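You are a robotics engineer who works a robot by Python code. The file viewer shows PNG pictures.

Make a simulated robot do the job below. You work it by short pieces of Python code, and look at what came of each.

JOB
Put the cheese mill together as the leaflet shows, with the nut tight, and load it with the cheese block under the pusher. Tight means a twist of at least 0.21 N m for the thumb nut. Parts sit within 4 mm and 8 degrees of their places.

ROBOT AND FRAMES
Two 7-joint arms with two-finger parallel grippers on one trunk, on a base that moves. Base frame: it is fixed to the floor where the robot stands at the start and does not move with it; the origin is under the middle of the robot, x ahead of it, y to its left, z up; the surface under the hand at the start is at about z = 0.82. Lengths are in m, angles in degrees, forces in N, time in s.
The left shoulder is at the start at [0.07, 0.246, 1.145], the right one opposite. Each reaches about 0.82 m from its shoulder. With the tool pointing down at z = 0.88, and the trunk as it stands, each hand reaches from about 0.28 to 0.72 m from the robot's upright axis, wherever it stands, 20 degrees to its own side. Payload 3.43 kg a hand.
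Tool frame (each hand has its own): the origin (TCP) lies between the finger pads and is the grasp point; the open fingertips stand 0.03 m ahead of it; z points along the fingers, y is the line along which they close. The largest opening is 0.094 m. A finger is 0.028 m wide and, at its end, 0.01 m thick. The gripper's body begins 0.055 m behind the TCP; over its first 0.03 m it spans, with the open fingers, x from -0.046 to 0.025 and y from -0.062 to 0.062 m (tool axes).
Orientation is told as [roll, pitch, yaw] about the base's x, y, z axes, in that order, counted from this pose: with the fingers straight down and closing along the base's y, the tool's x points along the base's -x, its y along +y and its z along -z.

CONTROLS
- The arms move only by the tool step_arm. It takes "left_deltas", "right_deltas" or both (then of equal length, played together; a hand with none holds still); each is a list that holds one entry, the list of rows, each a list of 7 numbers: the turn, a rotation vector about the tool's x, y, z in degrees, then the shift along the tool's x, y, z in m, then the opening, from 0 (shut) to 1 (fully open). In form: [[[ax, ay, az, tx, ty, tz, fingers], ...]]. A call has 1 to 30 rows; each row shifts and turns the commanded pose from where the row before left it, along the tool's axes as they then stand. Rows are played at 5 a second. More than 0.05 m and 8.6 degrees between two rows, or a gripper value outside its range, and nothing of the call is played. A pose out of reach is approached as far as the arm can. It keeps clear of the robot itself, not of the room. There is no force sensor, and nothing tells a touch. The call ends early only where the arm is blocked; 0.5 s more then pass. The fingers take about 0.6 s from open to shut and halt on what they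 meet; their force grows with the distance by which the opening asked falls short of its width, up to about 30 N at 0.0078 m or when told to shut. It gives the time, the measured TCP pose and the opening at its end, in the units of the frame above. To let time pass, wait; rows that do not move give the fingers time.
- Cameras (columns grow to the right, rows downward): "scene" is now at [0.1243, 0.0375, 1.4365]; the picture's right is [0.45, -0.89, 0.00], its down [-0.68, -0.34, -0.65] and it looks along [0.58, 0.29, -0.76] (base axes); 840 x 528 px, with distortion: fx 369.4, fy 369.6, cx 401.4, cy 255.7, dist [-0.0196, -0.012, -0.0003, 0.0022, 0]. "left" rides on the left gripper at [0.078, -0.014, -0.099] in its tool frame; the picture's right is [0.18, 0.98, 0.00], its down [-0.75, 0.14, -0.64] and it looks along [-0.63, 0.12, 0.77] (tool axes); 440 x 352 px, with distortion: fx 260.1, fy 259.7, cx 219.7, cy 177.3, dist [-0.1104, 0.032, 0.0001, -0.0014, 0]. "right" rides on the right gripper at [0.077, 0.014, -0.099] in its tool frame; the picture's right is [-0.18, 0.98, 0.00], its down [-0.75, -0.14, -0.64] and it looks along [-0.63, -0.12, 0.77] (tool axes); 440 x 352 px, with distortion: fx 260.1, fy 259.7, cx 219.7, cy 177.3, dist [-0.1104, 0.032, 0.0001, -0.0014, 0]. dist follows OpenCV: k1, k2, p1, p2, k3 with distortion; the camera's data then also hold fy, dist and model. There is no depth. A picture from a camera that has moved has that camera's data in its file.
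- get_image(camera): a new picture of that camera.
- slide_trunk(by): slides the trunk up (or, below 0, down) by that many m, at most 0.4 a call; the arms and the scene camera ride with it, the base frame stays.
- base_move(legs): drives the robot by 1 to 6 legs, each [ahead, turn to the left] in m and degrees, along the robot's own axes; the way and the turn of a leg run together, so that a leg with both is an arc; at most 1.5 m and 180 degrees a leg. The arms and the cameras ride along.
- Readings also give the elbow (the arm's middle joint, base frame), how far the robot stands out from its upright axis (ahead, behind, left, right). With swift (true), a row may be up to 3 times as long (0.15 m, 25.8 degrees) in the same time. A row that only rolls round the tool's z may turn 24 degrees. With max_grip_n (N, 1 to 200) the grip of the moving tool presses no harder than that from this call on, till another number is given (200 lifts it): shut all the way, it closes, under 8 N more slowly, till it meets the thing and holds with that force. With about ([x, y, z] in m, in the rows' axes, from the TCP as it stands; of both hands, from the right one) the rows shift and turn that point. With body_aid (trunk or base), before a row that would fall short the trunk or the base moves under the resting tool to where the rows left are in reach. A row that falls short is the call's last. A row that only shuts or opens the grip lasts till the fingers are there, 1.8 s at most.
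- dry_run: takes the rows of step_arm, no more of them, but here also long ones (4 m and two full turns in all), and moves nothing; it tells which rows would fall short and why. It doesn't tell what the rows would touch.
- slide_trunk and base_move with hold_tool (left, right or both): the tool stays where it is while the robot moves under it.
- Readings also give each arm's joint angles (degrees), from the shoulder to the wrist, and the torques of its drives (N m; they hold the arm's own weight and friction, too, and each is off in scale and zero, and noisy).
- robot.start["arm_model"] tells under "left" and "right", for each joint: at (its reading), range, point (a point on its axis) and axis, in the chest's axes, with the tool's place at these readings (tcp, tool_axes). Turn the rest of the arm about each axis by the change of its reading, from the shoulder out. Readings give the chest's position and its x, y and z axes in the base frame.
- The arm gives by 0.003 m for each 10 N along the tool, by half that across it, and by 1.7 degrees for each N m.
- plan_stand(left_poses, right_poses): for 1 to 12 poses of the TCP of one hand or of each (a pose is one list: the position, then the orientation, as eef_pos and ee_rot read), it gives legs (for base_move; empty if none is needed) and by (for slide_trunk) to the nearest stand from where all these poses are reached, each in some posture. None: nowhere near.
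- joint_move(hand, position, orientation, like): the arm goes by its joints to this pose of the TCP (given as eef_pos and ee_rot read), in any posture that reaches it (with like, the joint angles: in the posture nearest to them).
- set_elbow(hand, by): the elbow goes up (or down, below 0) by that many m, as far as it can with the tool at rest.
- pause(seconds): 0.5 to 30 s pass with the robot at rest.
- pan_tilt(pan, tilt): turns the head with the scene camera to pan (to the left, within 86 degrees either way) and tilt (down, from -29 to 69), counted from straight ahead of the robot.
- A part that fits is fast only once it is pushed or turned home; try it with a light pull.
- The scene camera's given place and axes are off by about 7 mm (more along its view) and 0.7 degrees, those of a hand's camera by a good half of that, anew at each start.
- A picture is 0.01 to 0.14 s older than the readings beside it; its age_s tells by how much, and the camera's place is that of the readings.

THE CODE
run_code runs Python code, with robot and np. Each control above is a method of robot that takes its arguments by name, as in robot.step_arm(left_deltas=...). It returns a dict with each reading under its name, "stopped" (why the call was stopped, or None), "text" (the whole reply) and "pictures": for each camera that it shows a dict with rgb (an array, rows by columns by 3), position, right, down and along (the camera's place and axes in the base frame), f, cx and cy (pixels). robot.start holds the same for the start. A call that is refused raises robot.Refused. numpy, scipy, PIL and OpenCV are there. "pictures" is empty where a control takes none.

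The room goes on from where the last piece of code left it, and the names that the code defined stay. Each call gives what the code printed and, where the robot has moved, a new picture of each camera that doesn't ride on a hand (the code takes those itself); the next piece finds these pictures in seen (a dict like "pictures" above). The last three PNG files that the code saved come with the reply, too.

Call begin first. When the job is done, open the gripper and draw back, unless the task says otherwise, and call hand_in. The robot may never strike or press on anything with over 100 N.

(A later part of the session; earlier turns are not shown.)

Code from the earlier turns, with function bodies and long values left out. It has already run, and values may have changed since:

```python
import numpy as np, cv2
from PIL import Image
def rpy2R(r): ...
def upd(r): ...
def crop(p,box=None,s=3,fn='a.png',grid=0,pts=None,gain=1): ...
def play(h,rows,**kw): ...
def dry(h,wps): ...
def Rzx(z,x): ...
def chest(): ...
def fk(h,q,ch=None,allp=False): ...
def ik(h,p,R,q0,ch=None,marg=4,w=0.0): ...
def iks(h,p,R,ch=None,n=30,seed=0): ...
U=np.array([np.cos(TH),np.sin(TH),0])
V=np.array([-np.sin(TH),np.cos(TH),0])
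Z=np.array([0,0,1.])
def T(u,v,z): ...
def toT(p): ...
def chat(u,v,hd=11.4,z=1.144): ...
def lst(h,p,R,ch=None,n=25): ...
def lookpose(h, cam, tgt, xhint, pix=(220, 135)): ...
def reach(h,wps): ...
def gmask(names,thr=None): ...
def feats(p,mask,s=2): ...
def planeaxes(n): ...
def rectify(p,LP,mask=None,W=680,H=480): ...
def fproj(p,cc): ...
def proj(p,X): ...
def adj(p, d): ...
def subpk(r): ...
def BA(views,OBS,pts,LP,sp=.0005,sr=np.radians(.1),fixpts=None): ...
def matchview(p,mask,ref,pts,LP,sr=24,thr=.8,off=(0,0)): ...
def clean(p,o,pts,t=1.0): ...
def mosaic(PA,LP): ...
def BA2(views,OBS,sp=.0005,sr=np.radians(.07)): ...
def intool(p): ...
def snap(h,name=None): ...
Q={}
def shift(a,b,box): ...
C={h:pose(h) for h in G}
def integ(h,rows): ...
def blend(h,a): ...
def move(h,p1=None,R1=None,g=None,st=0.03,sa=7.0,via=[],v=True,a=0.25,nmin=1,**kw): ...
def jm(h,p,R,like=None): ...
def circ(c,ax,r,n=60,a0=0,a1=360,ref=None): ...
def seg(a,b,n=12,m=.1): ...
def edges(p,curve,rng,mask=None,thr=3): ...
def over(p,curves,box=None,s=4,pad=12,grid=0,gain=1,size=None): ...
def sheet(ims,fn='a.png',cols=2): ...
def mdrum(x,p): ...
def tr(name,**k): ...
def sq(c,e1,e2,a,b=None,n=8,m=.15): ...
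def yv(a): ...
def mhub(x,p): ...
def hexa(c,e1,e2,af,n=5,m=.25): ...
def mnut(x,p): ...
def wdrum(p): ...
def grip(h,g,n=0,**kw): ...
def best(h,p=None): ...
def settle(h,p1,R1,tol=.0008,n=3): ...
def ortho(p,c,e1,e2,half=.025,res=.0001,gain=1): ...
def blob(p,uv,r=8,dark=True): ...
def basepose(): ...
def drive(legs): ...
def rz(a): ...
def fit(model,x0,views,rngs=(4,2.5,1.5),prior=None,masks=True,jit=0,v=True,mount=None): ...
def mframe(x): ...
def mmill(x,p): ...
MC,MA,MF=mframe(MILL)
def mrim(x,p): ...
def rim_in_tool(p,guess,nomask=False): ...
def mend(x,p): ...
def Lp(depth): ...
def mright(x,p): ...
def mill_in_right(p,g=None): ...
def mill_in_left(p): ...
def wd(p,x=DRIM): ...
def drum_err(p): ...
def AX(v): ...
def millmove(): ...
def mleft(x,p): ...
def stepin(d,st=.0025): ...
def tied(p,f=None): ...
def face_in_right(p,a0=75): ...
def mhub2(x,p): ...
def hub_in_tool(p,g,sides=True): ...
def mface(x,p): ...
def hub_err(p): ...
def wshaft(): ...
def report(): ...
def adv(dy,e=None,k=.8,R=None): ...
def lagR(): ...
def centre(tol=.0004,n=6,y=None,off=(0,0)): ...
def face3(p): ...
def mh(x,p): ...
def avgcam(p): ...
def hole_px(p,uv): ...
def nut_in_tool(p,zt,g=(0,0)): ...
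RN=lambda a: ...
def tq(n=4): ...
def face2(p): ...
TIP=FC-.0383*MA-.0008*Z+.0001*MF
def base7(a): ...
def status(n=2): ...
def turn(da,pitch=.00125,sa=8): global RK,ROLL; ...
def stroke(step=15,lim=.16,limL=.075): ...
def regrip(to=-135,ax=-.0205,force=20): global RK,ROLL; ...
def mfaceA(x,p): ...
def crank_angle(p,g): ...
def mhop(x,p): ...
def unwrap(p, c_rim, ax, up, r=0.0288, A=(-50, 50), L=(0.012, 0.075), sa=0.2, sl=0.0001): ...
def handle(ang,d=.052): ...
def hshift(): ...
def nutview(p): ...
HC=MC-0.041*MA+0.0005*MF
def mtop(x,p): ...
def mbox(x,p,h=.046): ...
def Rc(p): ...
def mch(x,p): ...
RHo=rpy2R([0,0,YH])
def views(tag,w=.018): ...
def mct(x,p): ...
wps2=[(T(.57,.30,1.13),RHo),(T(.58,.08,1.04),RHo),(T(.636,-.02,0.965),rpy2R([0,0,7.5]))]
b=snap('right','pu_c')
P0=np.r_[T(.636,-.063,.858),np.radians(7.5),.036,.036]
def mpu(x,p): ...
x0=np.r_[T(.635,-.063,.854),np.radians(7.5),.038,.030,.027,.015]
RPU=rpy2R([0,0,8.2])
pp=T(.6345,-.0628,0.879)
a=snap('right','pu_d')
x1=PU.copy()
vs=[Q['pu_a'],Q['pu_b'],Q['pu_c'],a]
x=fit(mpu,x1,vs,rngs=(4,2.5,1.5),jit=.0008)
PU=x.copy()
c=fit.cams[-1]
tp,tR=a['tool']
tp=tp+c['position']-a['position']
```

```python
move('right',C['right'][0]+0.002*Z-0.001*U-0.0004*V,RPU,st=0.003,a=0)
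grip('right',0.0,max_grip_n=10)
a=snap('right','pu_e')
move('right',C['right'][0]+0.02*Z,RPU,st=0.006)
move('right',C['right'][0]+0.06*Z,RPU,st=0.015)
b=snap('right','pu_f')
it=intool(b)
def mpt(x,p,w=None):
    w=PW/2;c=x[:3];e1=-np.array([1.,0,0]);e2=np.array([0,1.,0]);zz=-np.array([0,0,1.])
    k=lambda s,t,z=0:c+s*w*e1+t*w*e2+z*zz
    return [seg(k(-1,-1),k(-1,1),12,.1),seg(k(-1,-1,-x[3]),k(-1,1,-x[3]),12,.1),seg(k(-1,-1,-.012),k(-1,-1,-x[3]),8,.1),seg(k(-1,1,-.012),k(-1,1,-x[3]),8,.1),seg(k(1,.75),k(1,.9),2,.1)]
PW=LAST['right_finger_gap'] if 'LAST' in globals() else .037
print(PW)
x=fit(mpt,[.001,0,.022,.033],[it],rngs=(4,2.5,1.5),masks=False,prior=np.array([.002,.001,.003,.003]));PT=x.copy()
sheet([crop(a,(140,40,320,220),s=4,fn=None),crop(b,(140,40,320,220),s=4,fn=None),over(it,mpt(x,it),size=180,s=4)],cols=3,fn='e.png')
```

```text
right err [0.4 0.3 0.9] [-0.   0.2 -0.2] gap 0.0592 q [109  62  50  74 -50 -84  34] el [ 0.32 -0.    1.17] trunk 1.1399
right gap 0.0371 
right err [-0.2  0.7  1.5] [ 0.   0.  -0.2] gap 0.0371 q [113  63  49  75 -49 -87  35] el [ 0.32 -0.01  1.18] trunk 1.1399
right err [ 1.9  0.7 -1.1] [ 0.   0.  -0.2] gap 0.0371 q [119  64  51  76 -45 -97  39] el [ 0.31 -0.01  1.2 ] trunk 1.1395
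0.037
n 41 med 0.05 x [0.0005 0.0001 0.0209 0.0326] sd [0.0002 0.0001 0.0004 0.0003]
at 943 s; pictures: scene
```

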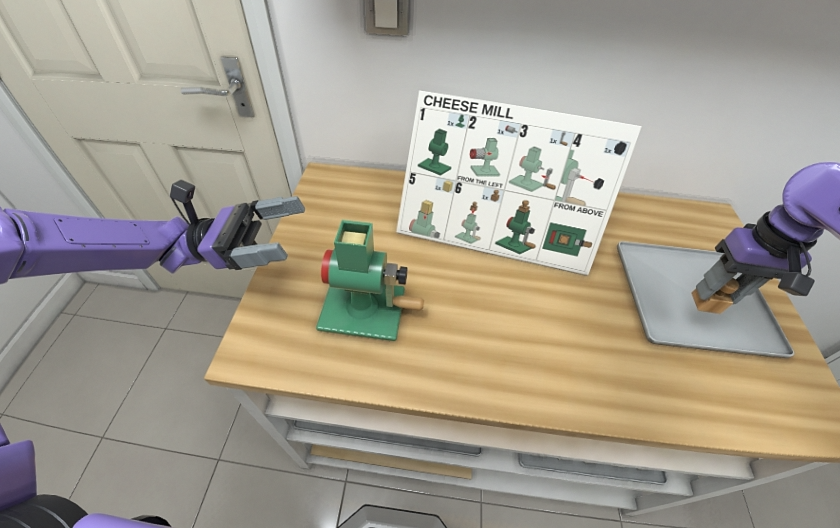

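View /workdir/runs/start0/e.png

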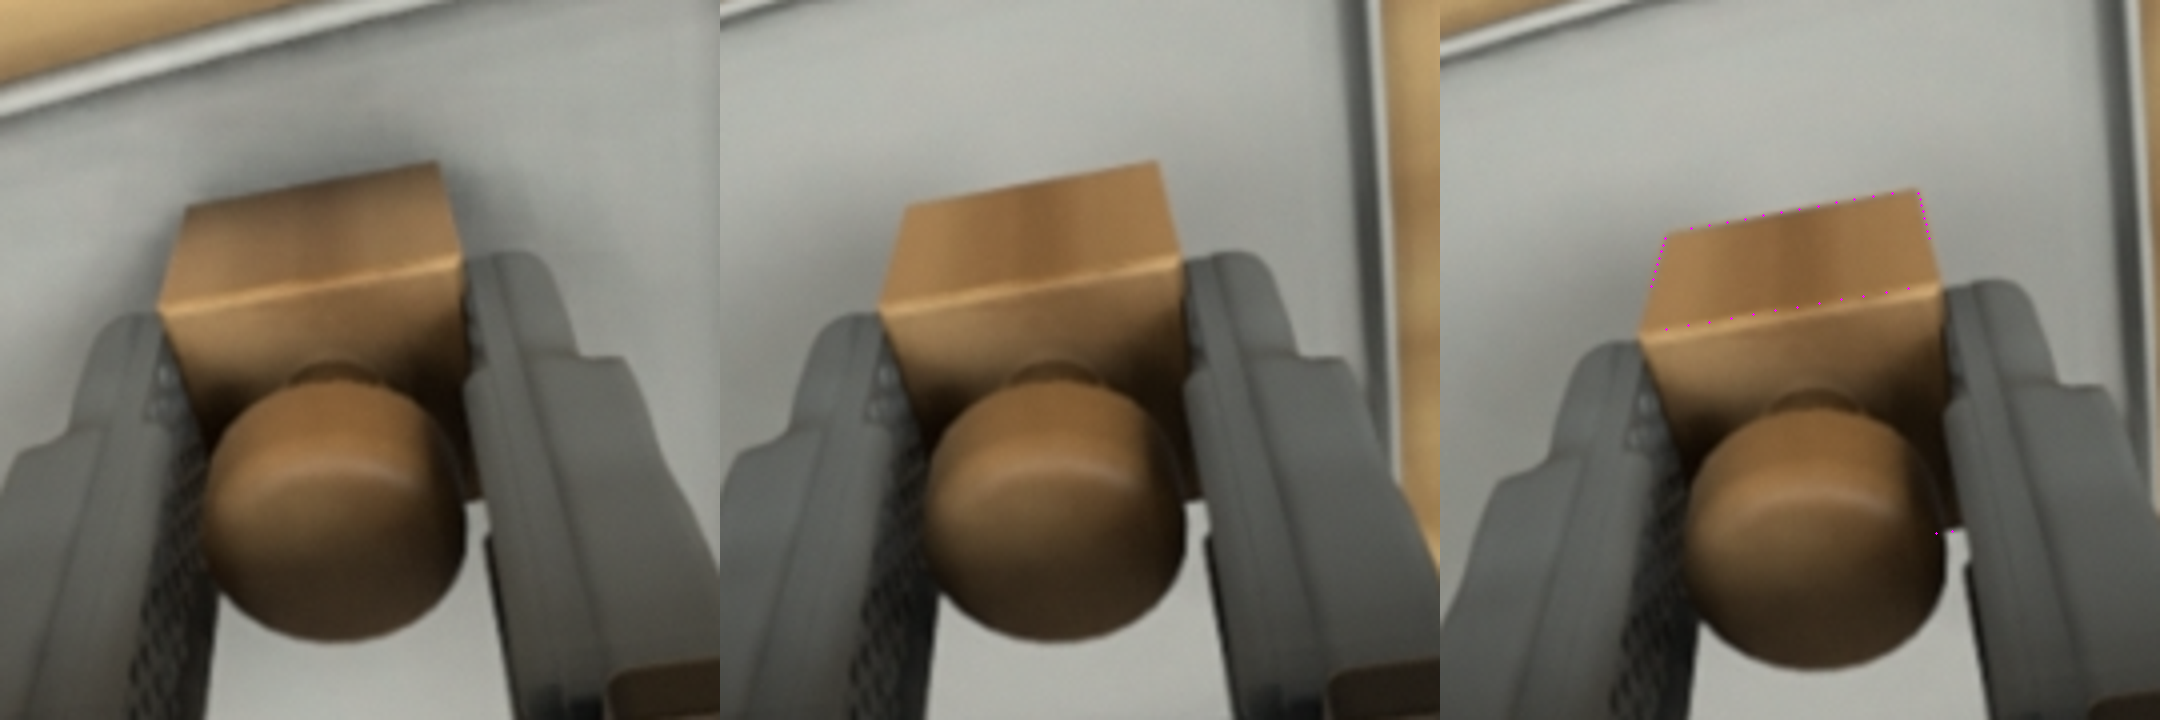

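```python
wps3=[(T(.58,.05,1.08),RHo),(T(.57,.30,1.13),RHo),(np.r_[HC[:2],1.13],RHo)]
assert reach('right',wps3+[(np.r_[HC[:2],1.066],RHo)])
move('right',*wps3[-1],via=wps3[:-1],st=0.022,sa=5)
move('right',np.r_[HC[:2],1.095]-0.0005*MA,RHo,st=0.008)
a,b=views('pi1',w=.0186)
Image.open('a.png').save('f.png')
```

```text
right err [-1.   0.8  1.3] [-0.2 -0.  -0. ] gap 0.0371 q [ 126  -14   66   49   -7 -112   94] el [0.33 0.35 1.29] trunk 1.1426
right err [ 0.9 -0.1  0.6] [-0.2 -0.1 -0. ] gap 0.0371 q [ 123  -13   66   54  -13 -105   93] el [0.34 0.34 1.28] trunk 1.1421
[ 1.2 -1.2 62.6]
at 952 s; pictures: scene
```

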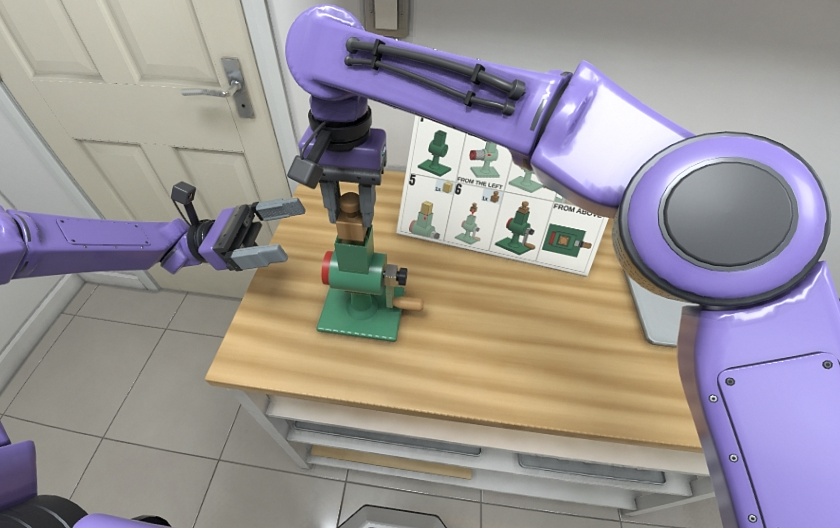

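View /workdir/runs/start0/f.png

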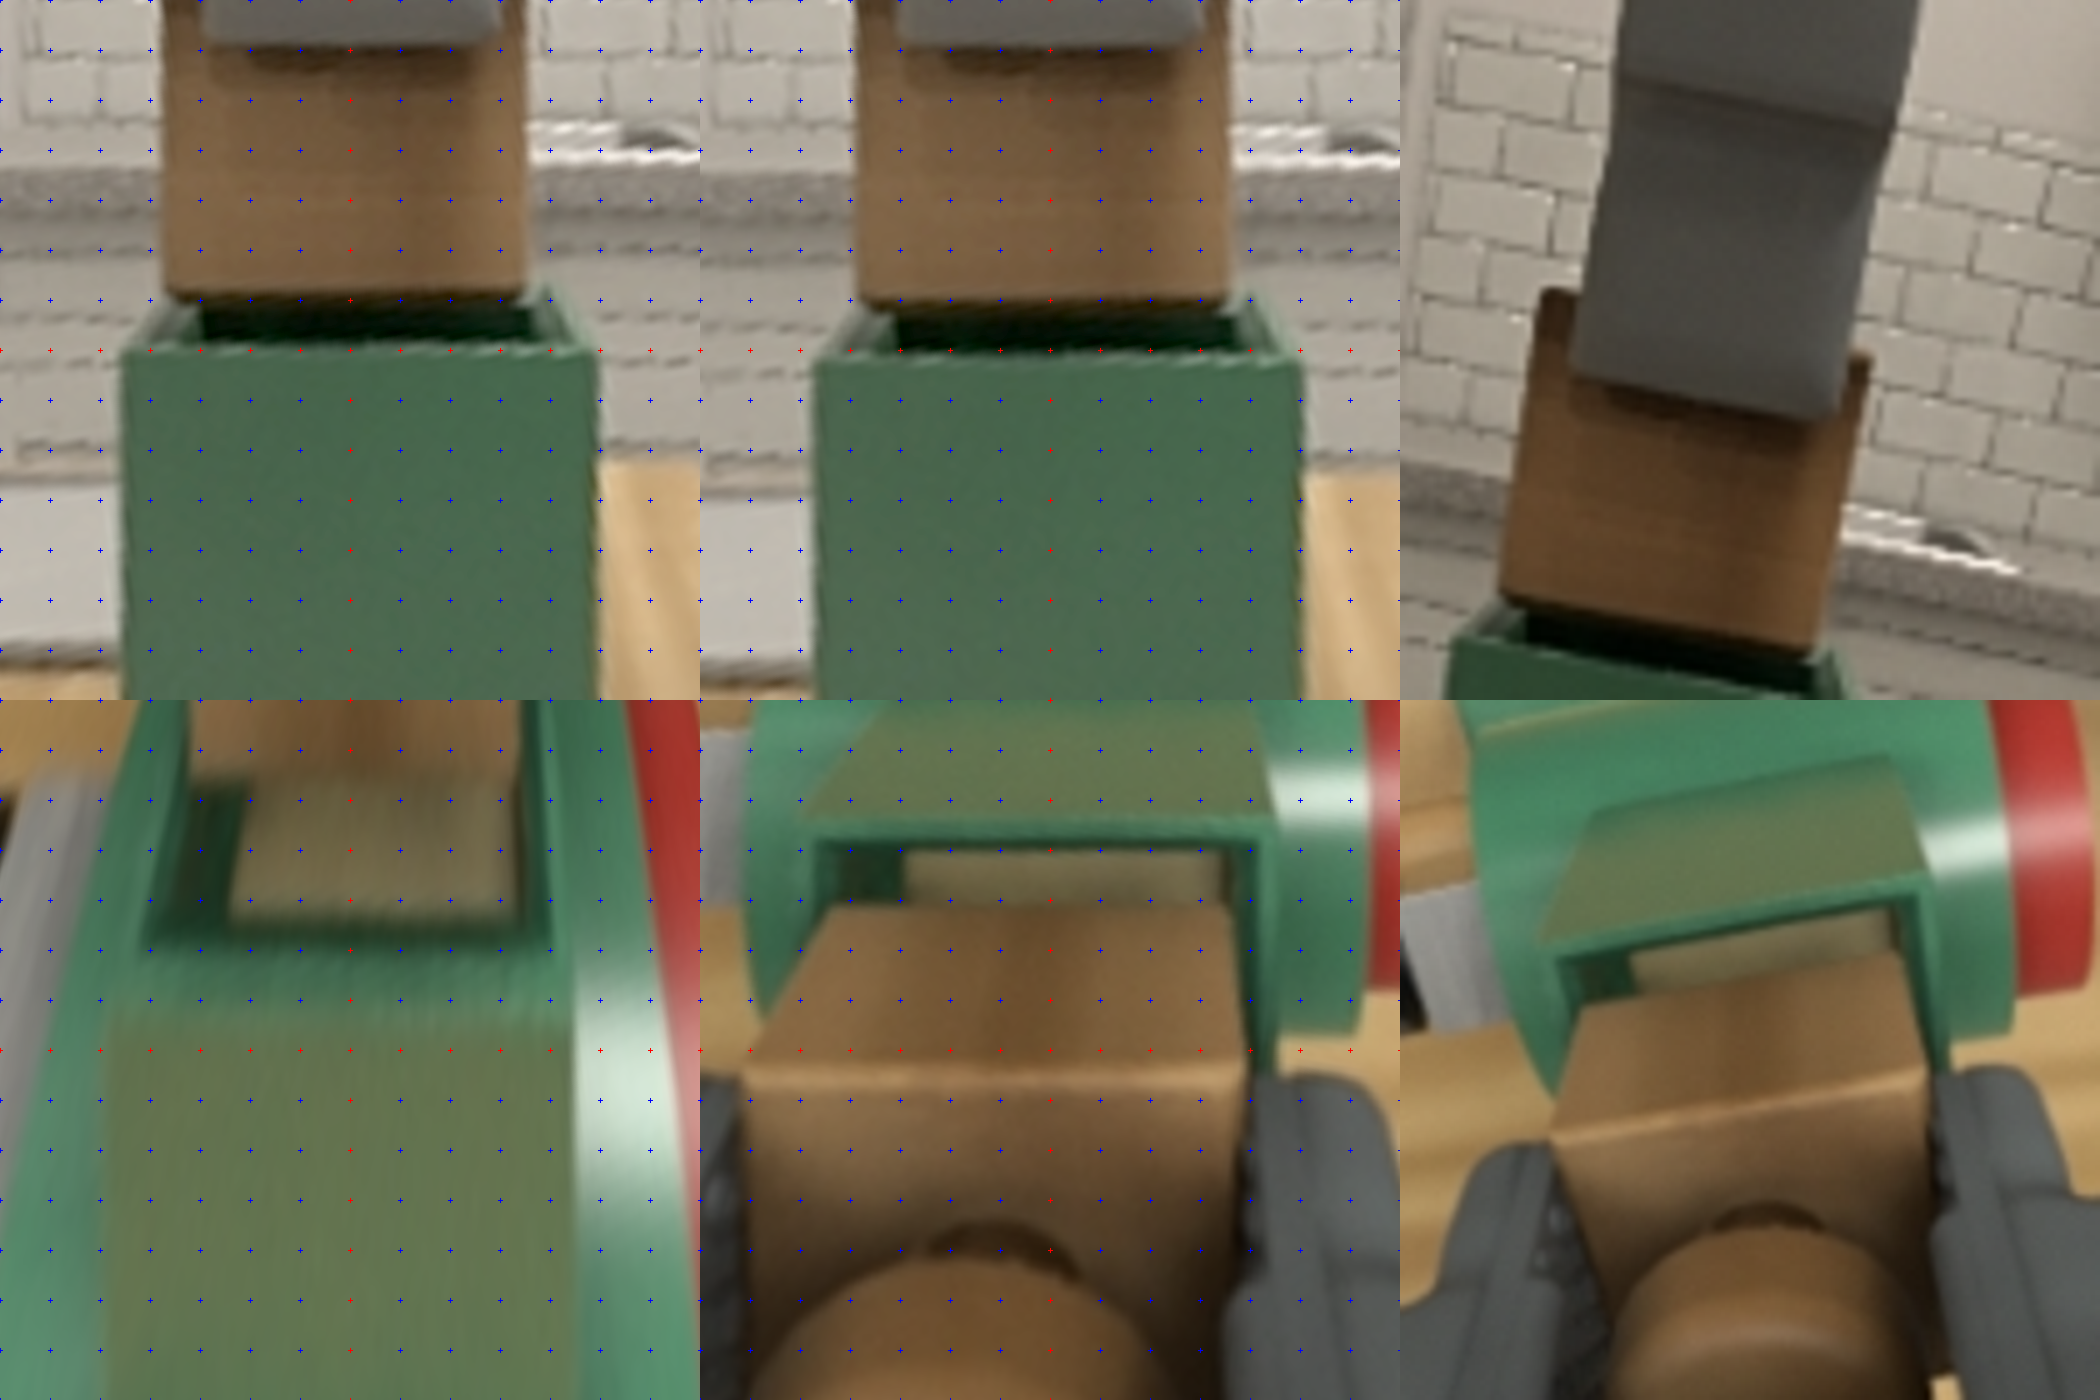

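```python
p=C['right'][0]-0.0014*MF
move('right',p-0.002*Z,RHo,st=0.002,a=0)
a,b=views('pi2',w=.0186);Image.open('a.png').save('f.png')
move('right',p-0.019*Z,RHo,st=0.0025,a=0)
a,b=views('pi3',w=.0186)
A=np.array(Image.open('f.png'));B=np.array(Image.open('a.png'))
Image.fromarray(np.vstack([np.hstack([A[:700,700:1400],A[700:,:700]]),np.hstack([B[:700,700:1400],B[700:,1400:]])])).save('g.png')
```

```text
right err [-0.8  0.2 -0.2] [-0.2 -0.1  0.1] gap 0.0371 q [ 123  -12   66   55  -13 -105   93] el [0.34 0.34 1.29] trunk 1.1421
[-0.6  1.2 59.1]
right err [-1.3 -0.   0.6] [-0.2 -0.1  0.1] gap 0.0371 q [ 122  -12   65   57  -15 -102   92] el [0.34 0.34 1.28] trunk 1.1422
[-1.4 -0.1 44.6]
at 955 s; pictures: scene, g.png
```

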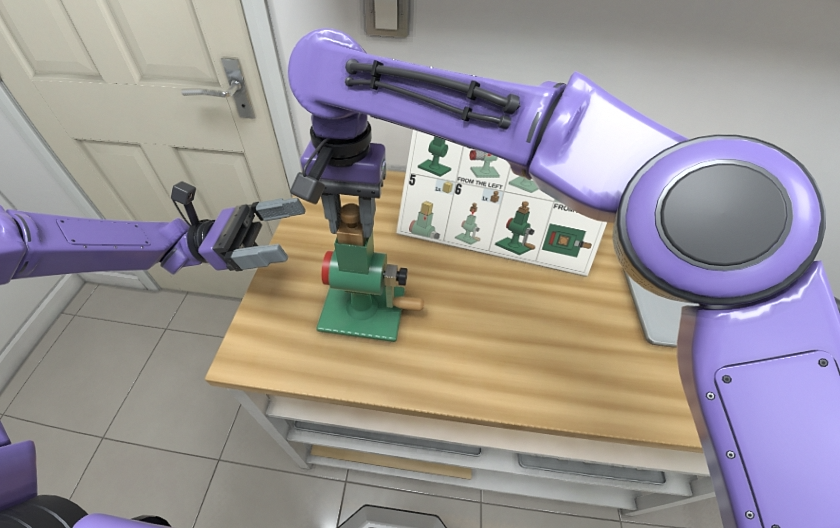

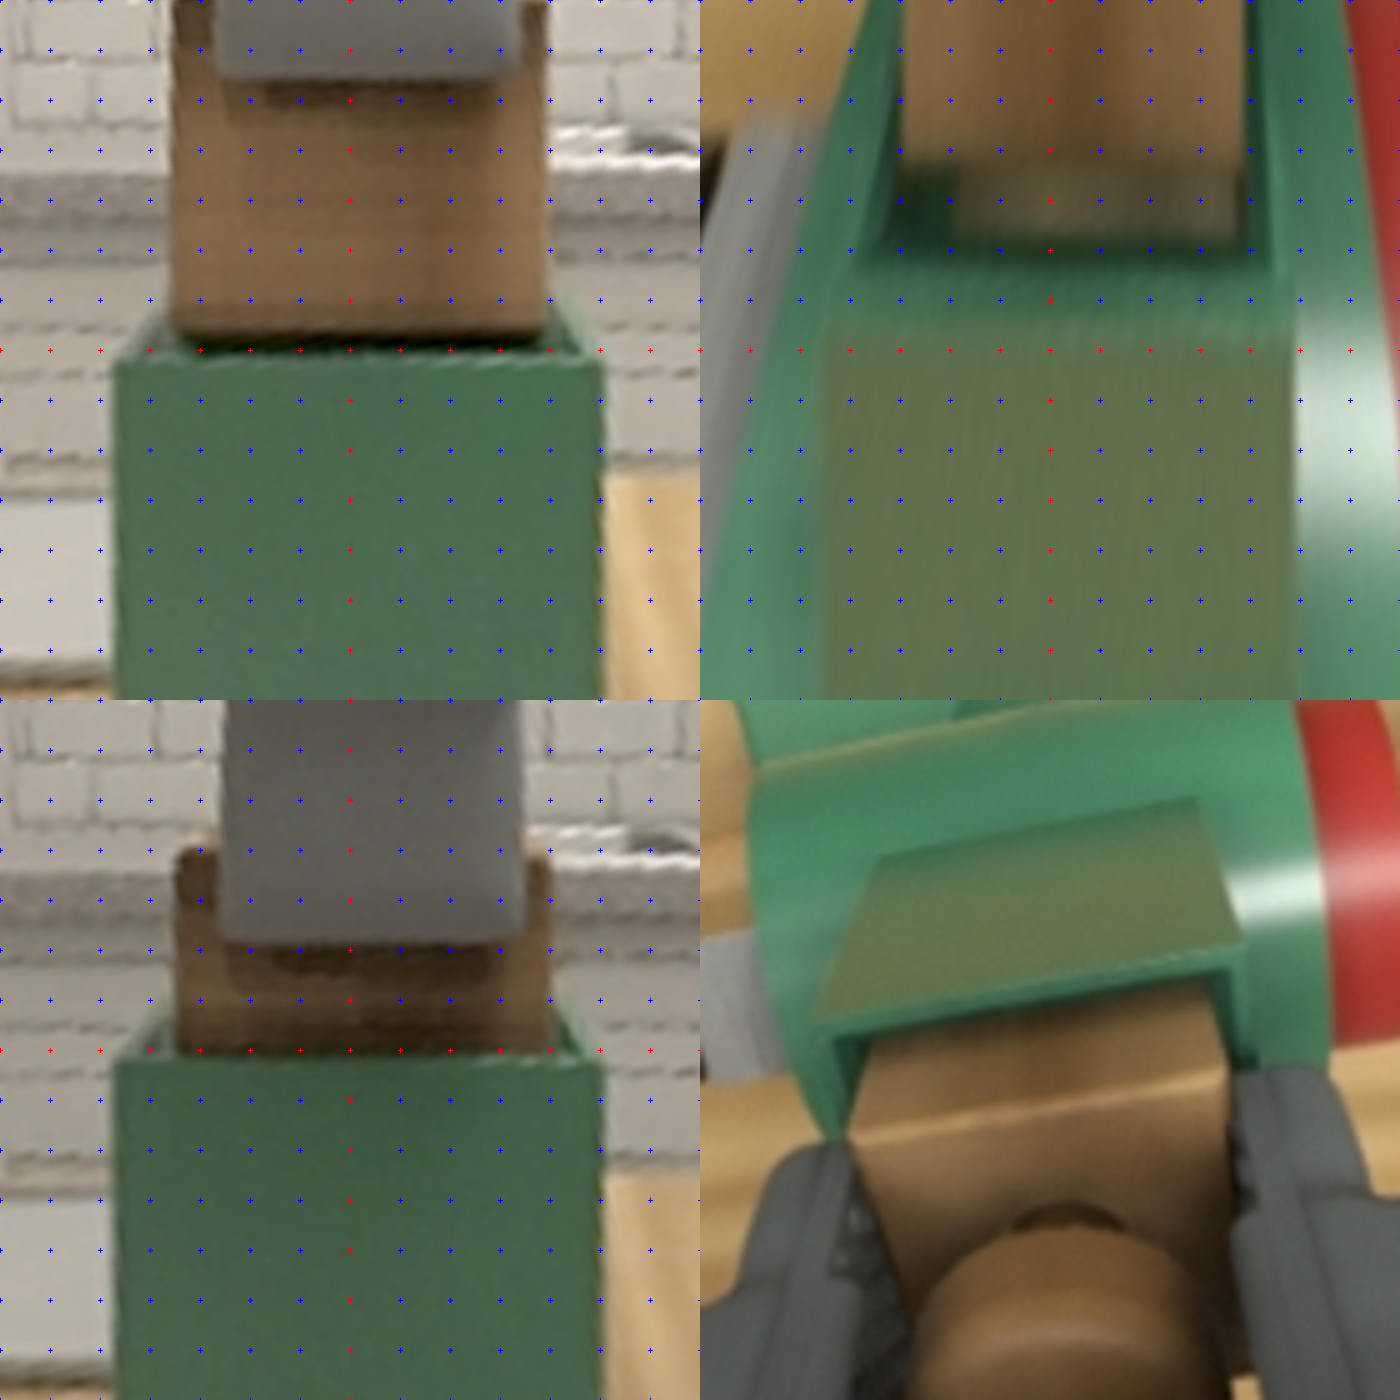

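```python
def side(tag,w=.0186):
    b=snap('left',tag);return ortho(b,HC+w*MA+.015*Z,-MF,-Z,half=.04,gain=1.4)
move('right',C['right'][0]-0.0035*Z,RHo,st=0.0015,a=0)
i0=side('pi4l')
grip('right',0.62,n=2)
i1=side('pi5l')
move('right',C['right'][0]+0.075*Z,RHo,st=0.01)
i2=side('pi6l');a=snap('right','pi6')
sheet([i0,i1,i2,crop(a,(140,20,300,180),s=5,fn=None)],fn='h.png')
```

```text
right err [-1.2  0.2  3.9] [-0.3 -0.2 -0. ] gap 0.0371 q [ 122  -12   65   56  -15 -102   92] el [0.34 0.34 1.28] trunk 1.1423
right gap 0.0581 
right err [-1.4 -0.3  0.5] [0.1 0.  0.1] gap 0.0581 q [ 126  -14   67   47   -5 -115   95] el [0.32 0.35 1.3 ] trunk 1.1425
at 959 s; pictures: scene, h.png
```

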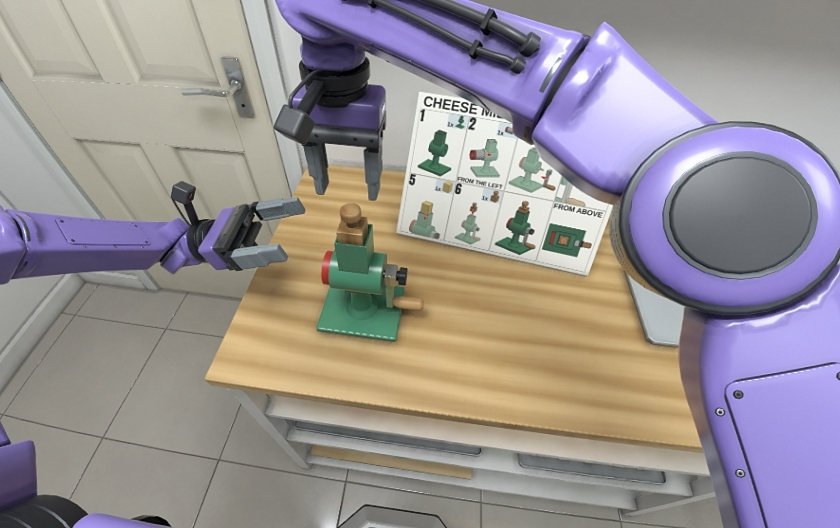

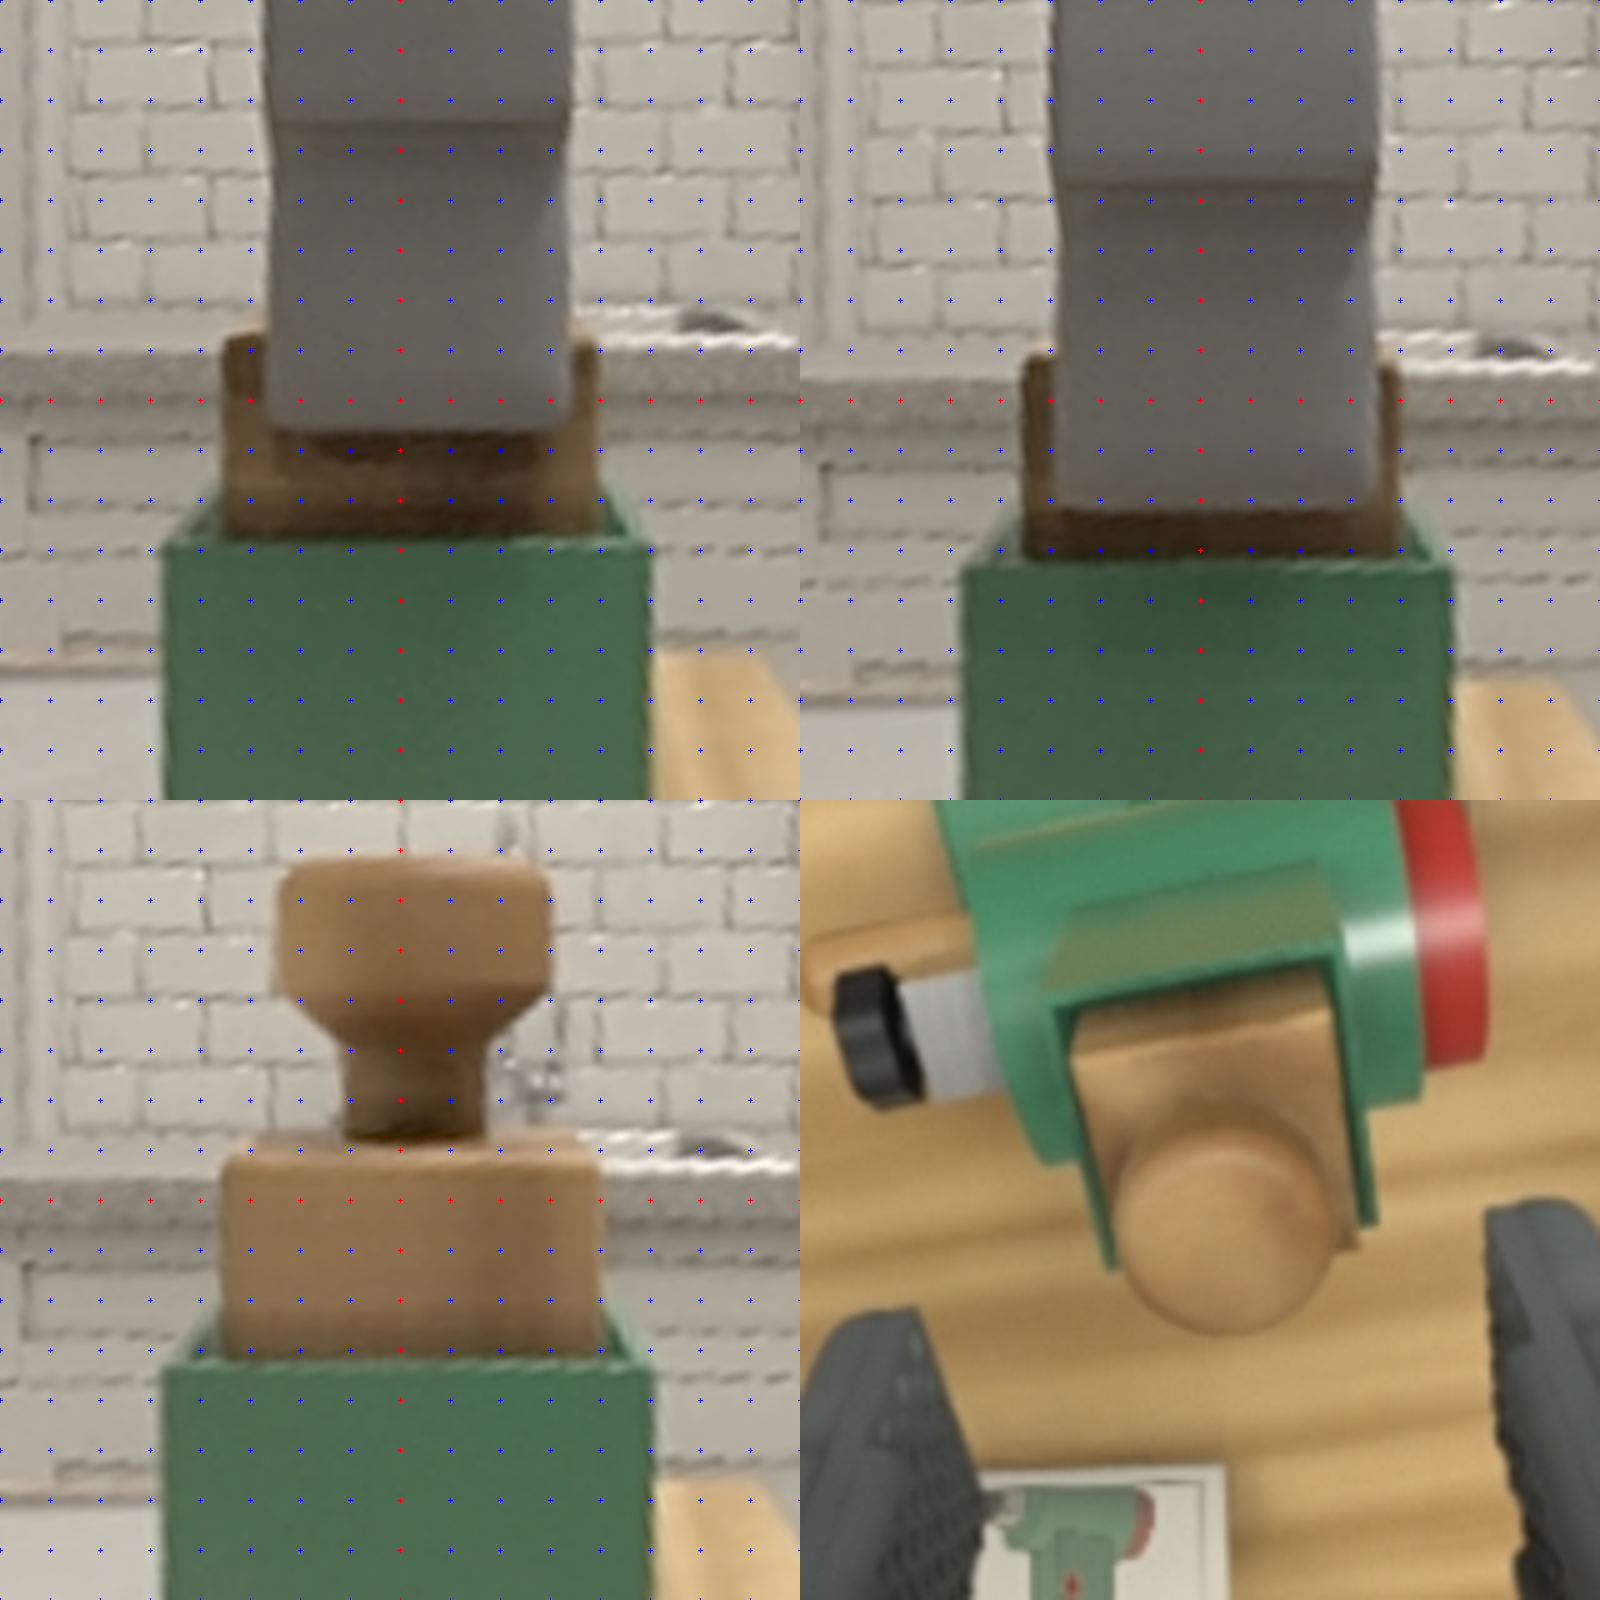

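```python
Rm=Rzx(MA-1.0*Z,MA+Z)
pt=TIP-0.11*MA
wps4=[(np.r_[HC[:2],1.15]-.02*MA,RHo),(T(.56,.33,1.13),RHo),(T(.56,.30,1.06),Rm),(pt,RN(0))]
assert reach('right',wps4)
move('right',*wps4[-1],via=wps4[:-1],st=0.025,sa=6,g=0.9)
a=snap('right','fin1')
an,im=crank_angle(a,0);print('crank',an)
q=tied(a,face2(a))
s=snap('scene','fin1s')
sheet([crop(a,s=2,fn=None),ortho(q,TIP-0.002*MA,MF,-Z,half=0.035,res=0.0001,gain=1.6),crop(s,(290,185,440,350),s=4,fn=None),crop(s,(390,160,640,280),s=4,fn=None)],fn='i.png')
```

```text
right err [-1.1  2.2 -3.5] [ 0.   0.1 -0.1] gap 0.0854 q [ 77  52  74  94  29 -57  70] el [0.36 0.04 1.09] trunk 1.145
crank -1.035430007126496
at 967 s; pictures: scene, i.png
```

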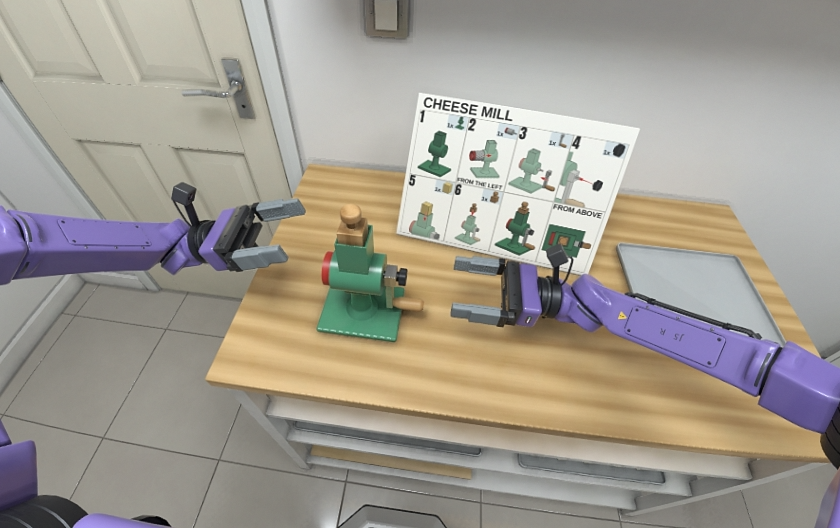

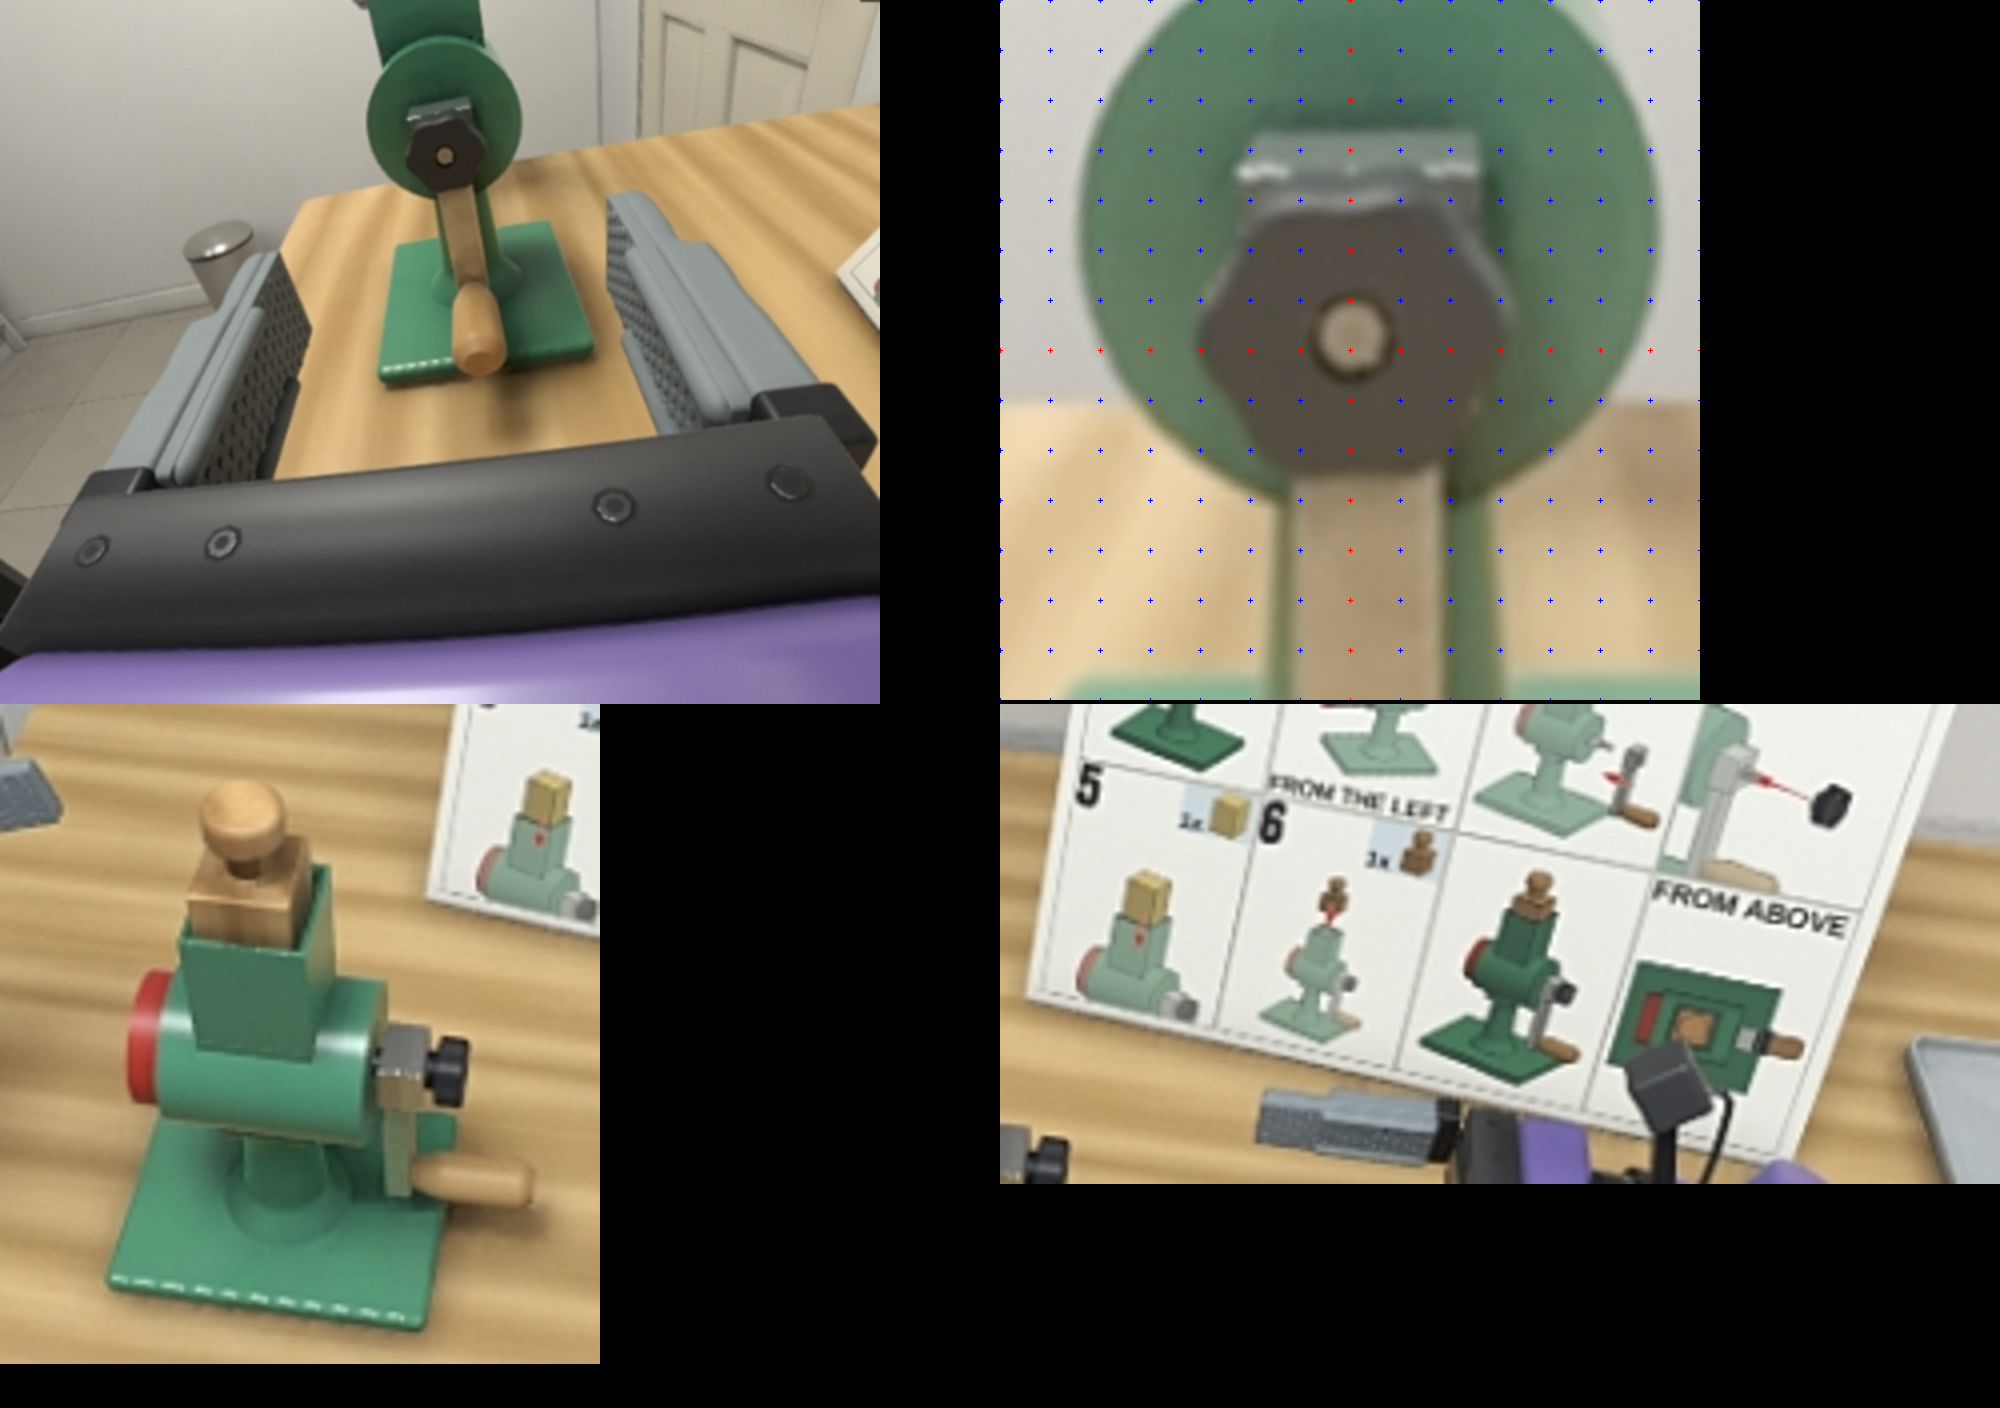

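```python
pr=C['right'][0]-0.08*MA+0.10*Z-0.06*MF
pl=C['left'][0]+0.06*MA+0.03*Z-0.03*MF
assert reach('right',[(pr,RN(0))]) and reach('left',[(pl,C['left'][1])])
move('right',pr,RN(0),st=0.02,g=1.0)
move('left',pl,C['left'][1],st=0.02,g=1.0)
r=upd(robot.pause(seconds=3))
a=snap('right','fin2');b=snap('left','fin2l');s=snap('scene','fin2s')
d=np.abs(s['rgb'].astype(int)-Q['fin1s']['rgb'].astype(int)).mean(2)[195:345,310:430];print('mill area change',d.mean().round(1))
sheet([crop(a,s=2,fn=None),crop(b,s=2,fn=None)],fn='j.png')
print(r['text'])
```

```text
right err [0.2 1.  0.7] [-0.   0.2 -0.2] gap 0.0939 q [ 91  77  72 115  22 -60  87] el [ 0.27 -0.04  1.14] trunk 1.1426
left err [-1.2 -1.2 -1.5] [0.2 0.  0. ] gap 0.094 q [ 132   61   10   94   79 -111   85] el [0.1  0.96 1.22] trunk 1.1422
mill area change 5.4
clock: 973.7
left_eef_pos: [0.4061, 0.8153, 1.0613]
left_ee_rot: [176.6, 73.1, -79.5]
left_finger_gap: 0.094
left_joint angles: [132.3, 61.3, 9.7, 93.9, 78.8, -111.1, 84.9]
left_joint torques: [13.07, -6.73, 7.73, -1.67, 0.72, -0.08, 0.09]
left_elbow: [0.1034, 0.9586, 1.2159]
right_eef_pos: [0.467, 0.3716, 1.0437]
right_ee_rot: [-120.9, 89.7, 159.1]
right_finger_gap: 0.0939
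right_joint angles: [91.4, 76.7, 72.0, 114.6, 22.0, -60.3, 86.7]
right_joint torques: [10.93, 0.62, 8.91, -0.85, 0.47, 0.08, 0.16]
right_elbow: [0.2727, -0.0445, 1.136]
trunk travel left (down, up): [-0.723, 0.117]
robot x, y, heading: [0.0024, 0.4393, 11.2]
stands out: [0.528, 0.272, 0.567, 0.591]
chest position: [0.0073, 0.4345, 1.1423]
chest axes: [[0.9803, 0.1975, -0.0001], [-0.1975, 0.9803, 0.0], [0.0001, 0.0001, 1.0]]
head pan, tilt: [7.9, 50.0]
at 974 s; pictures: scene, j.png
```

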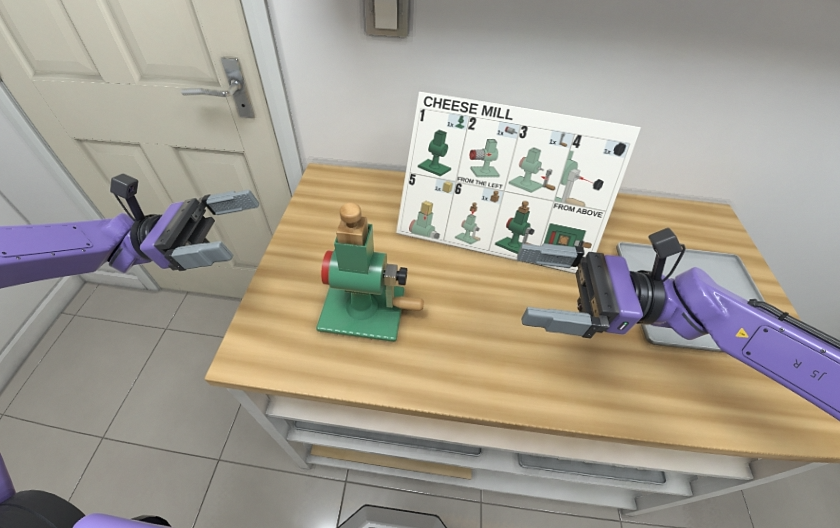

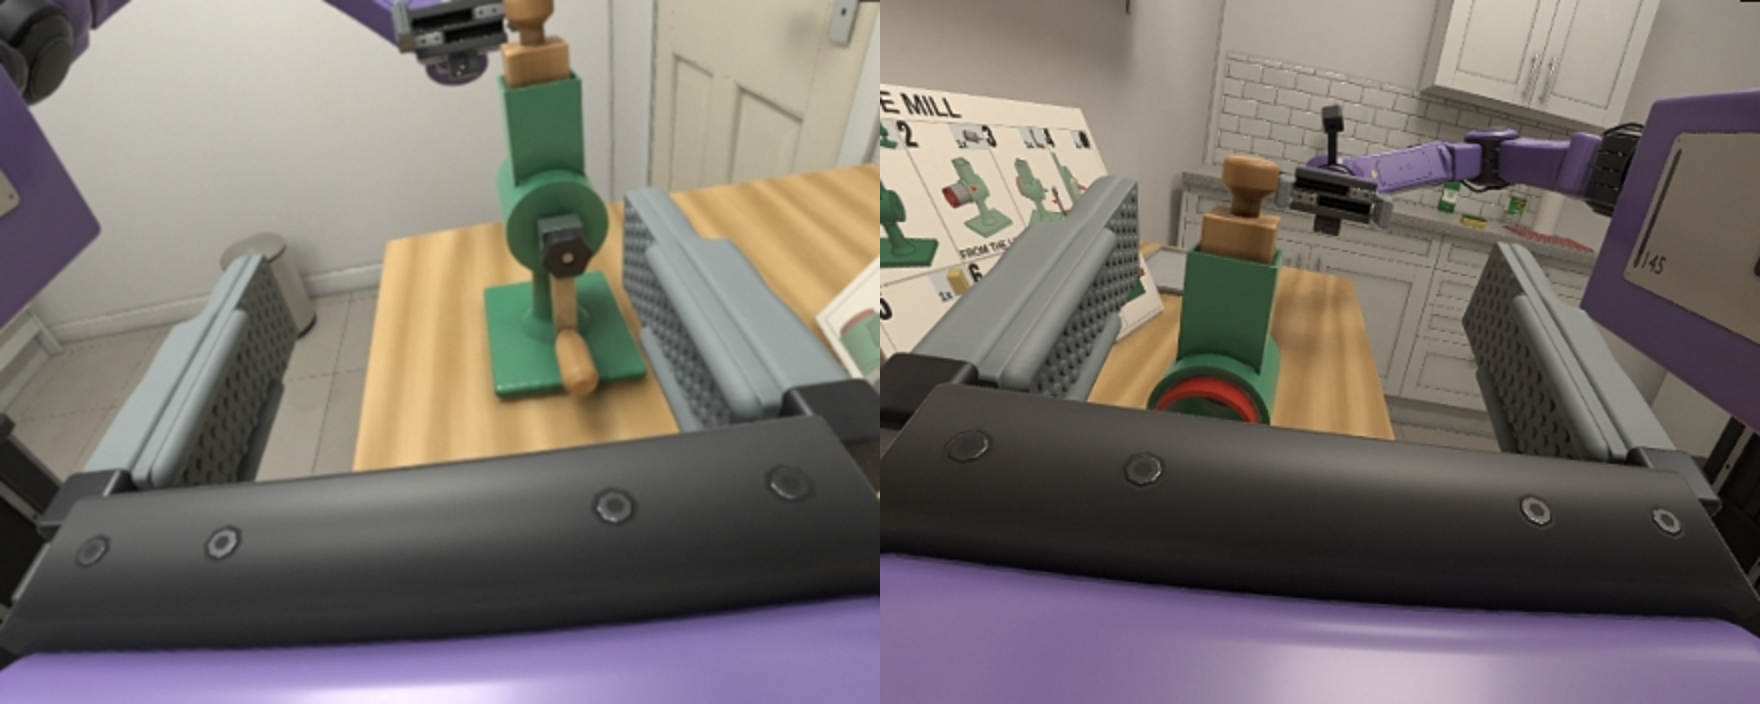

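Request:
hand_in()

```text
Handed in.
```

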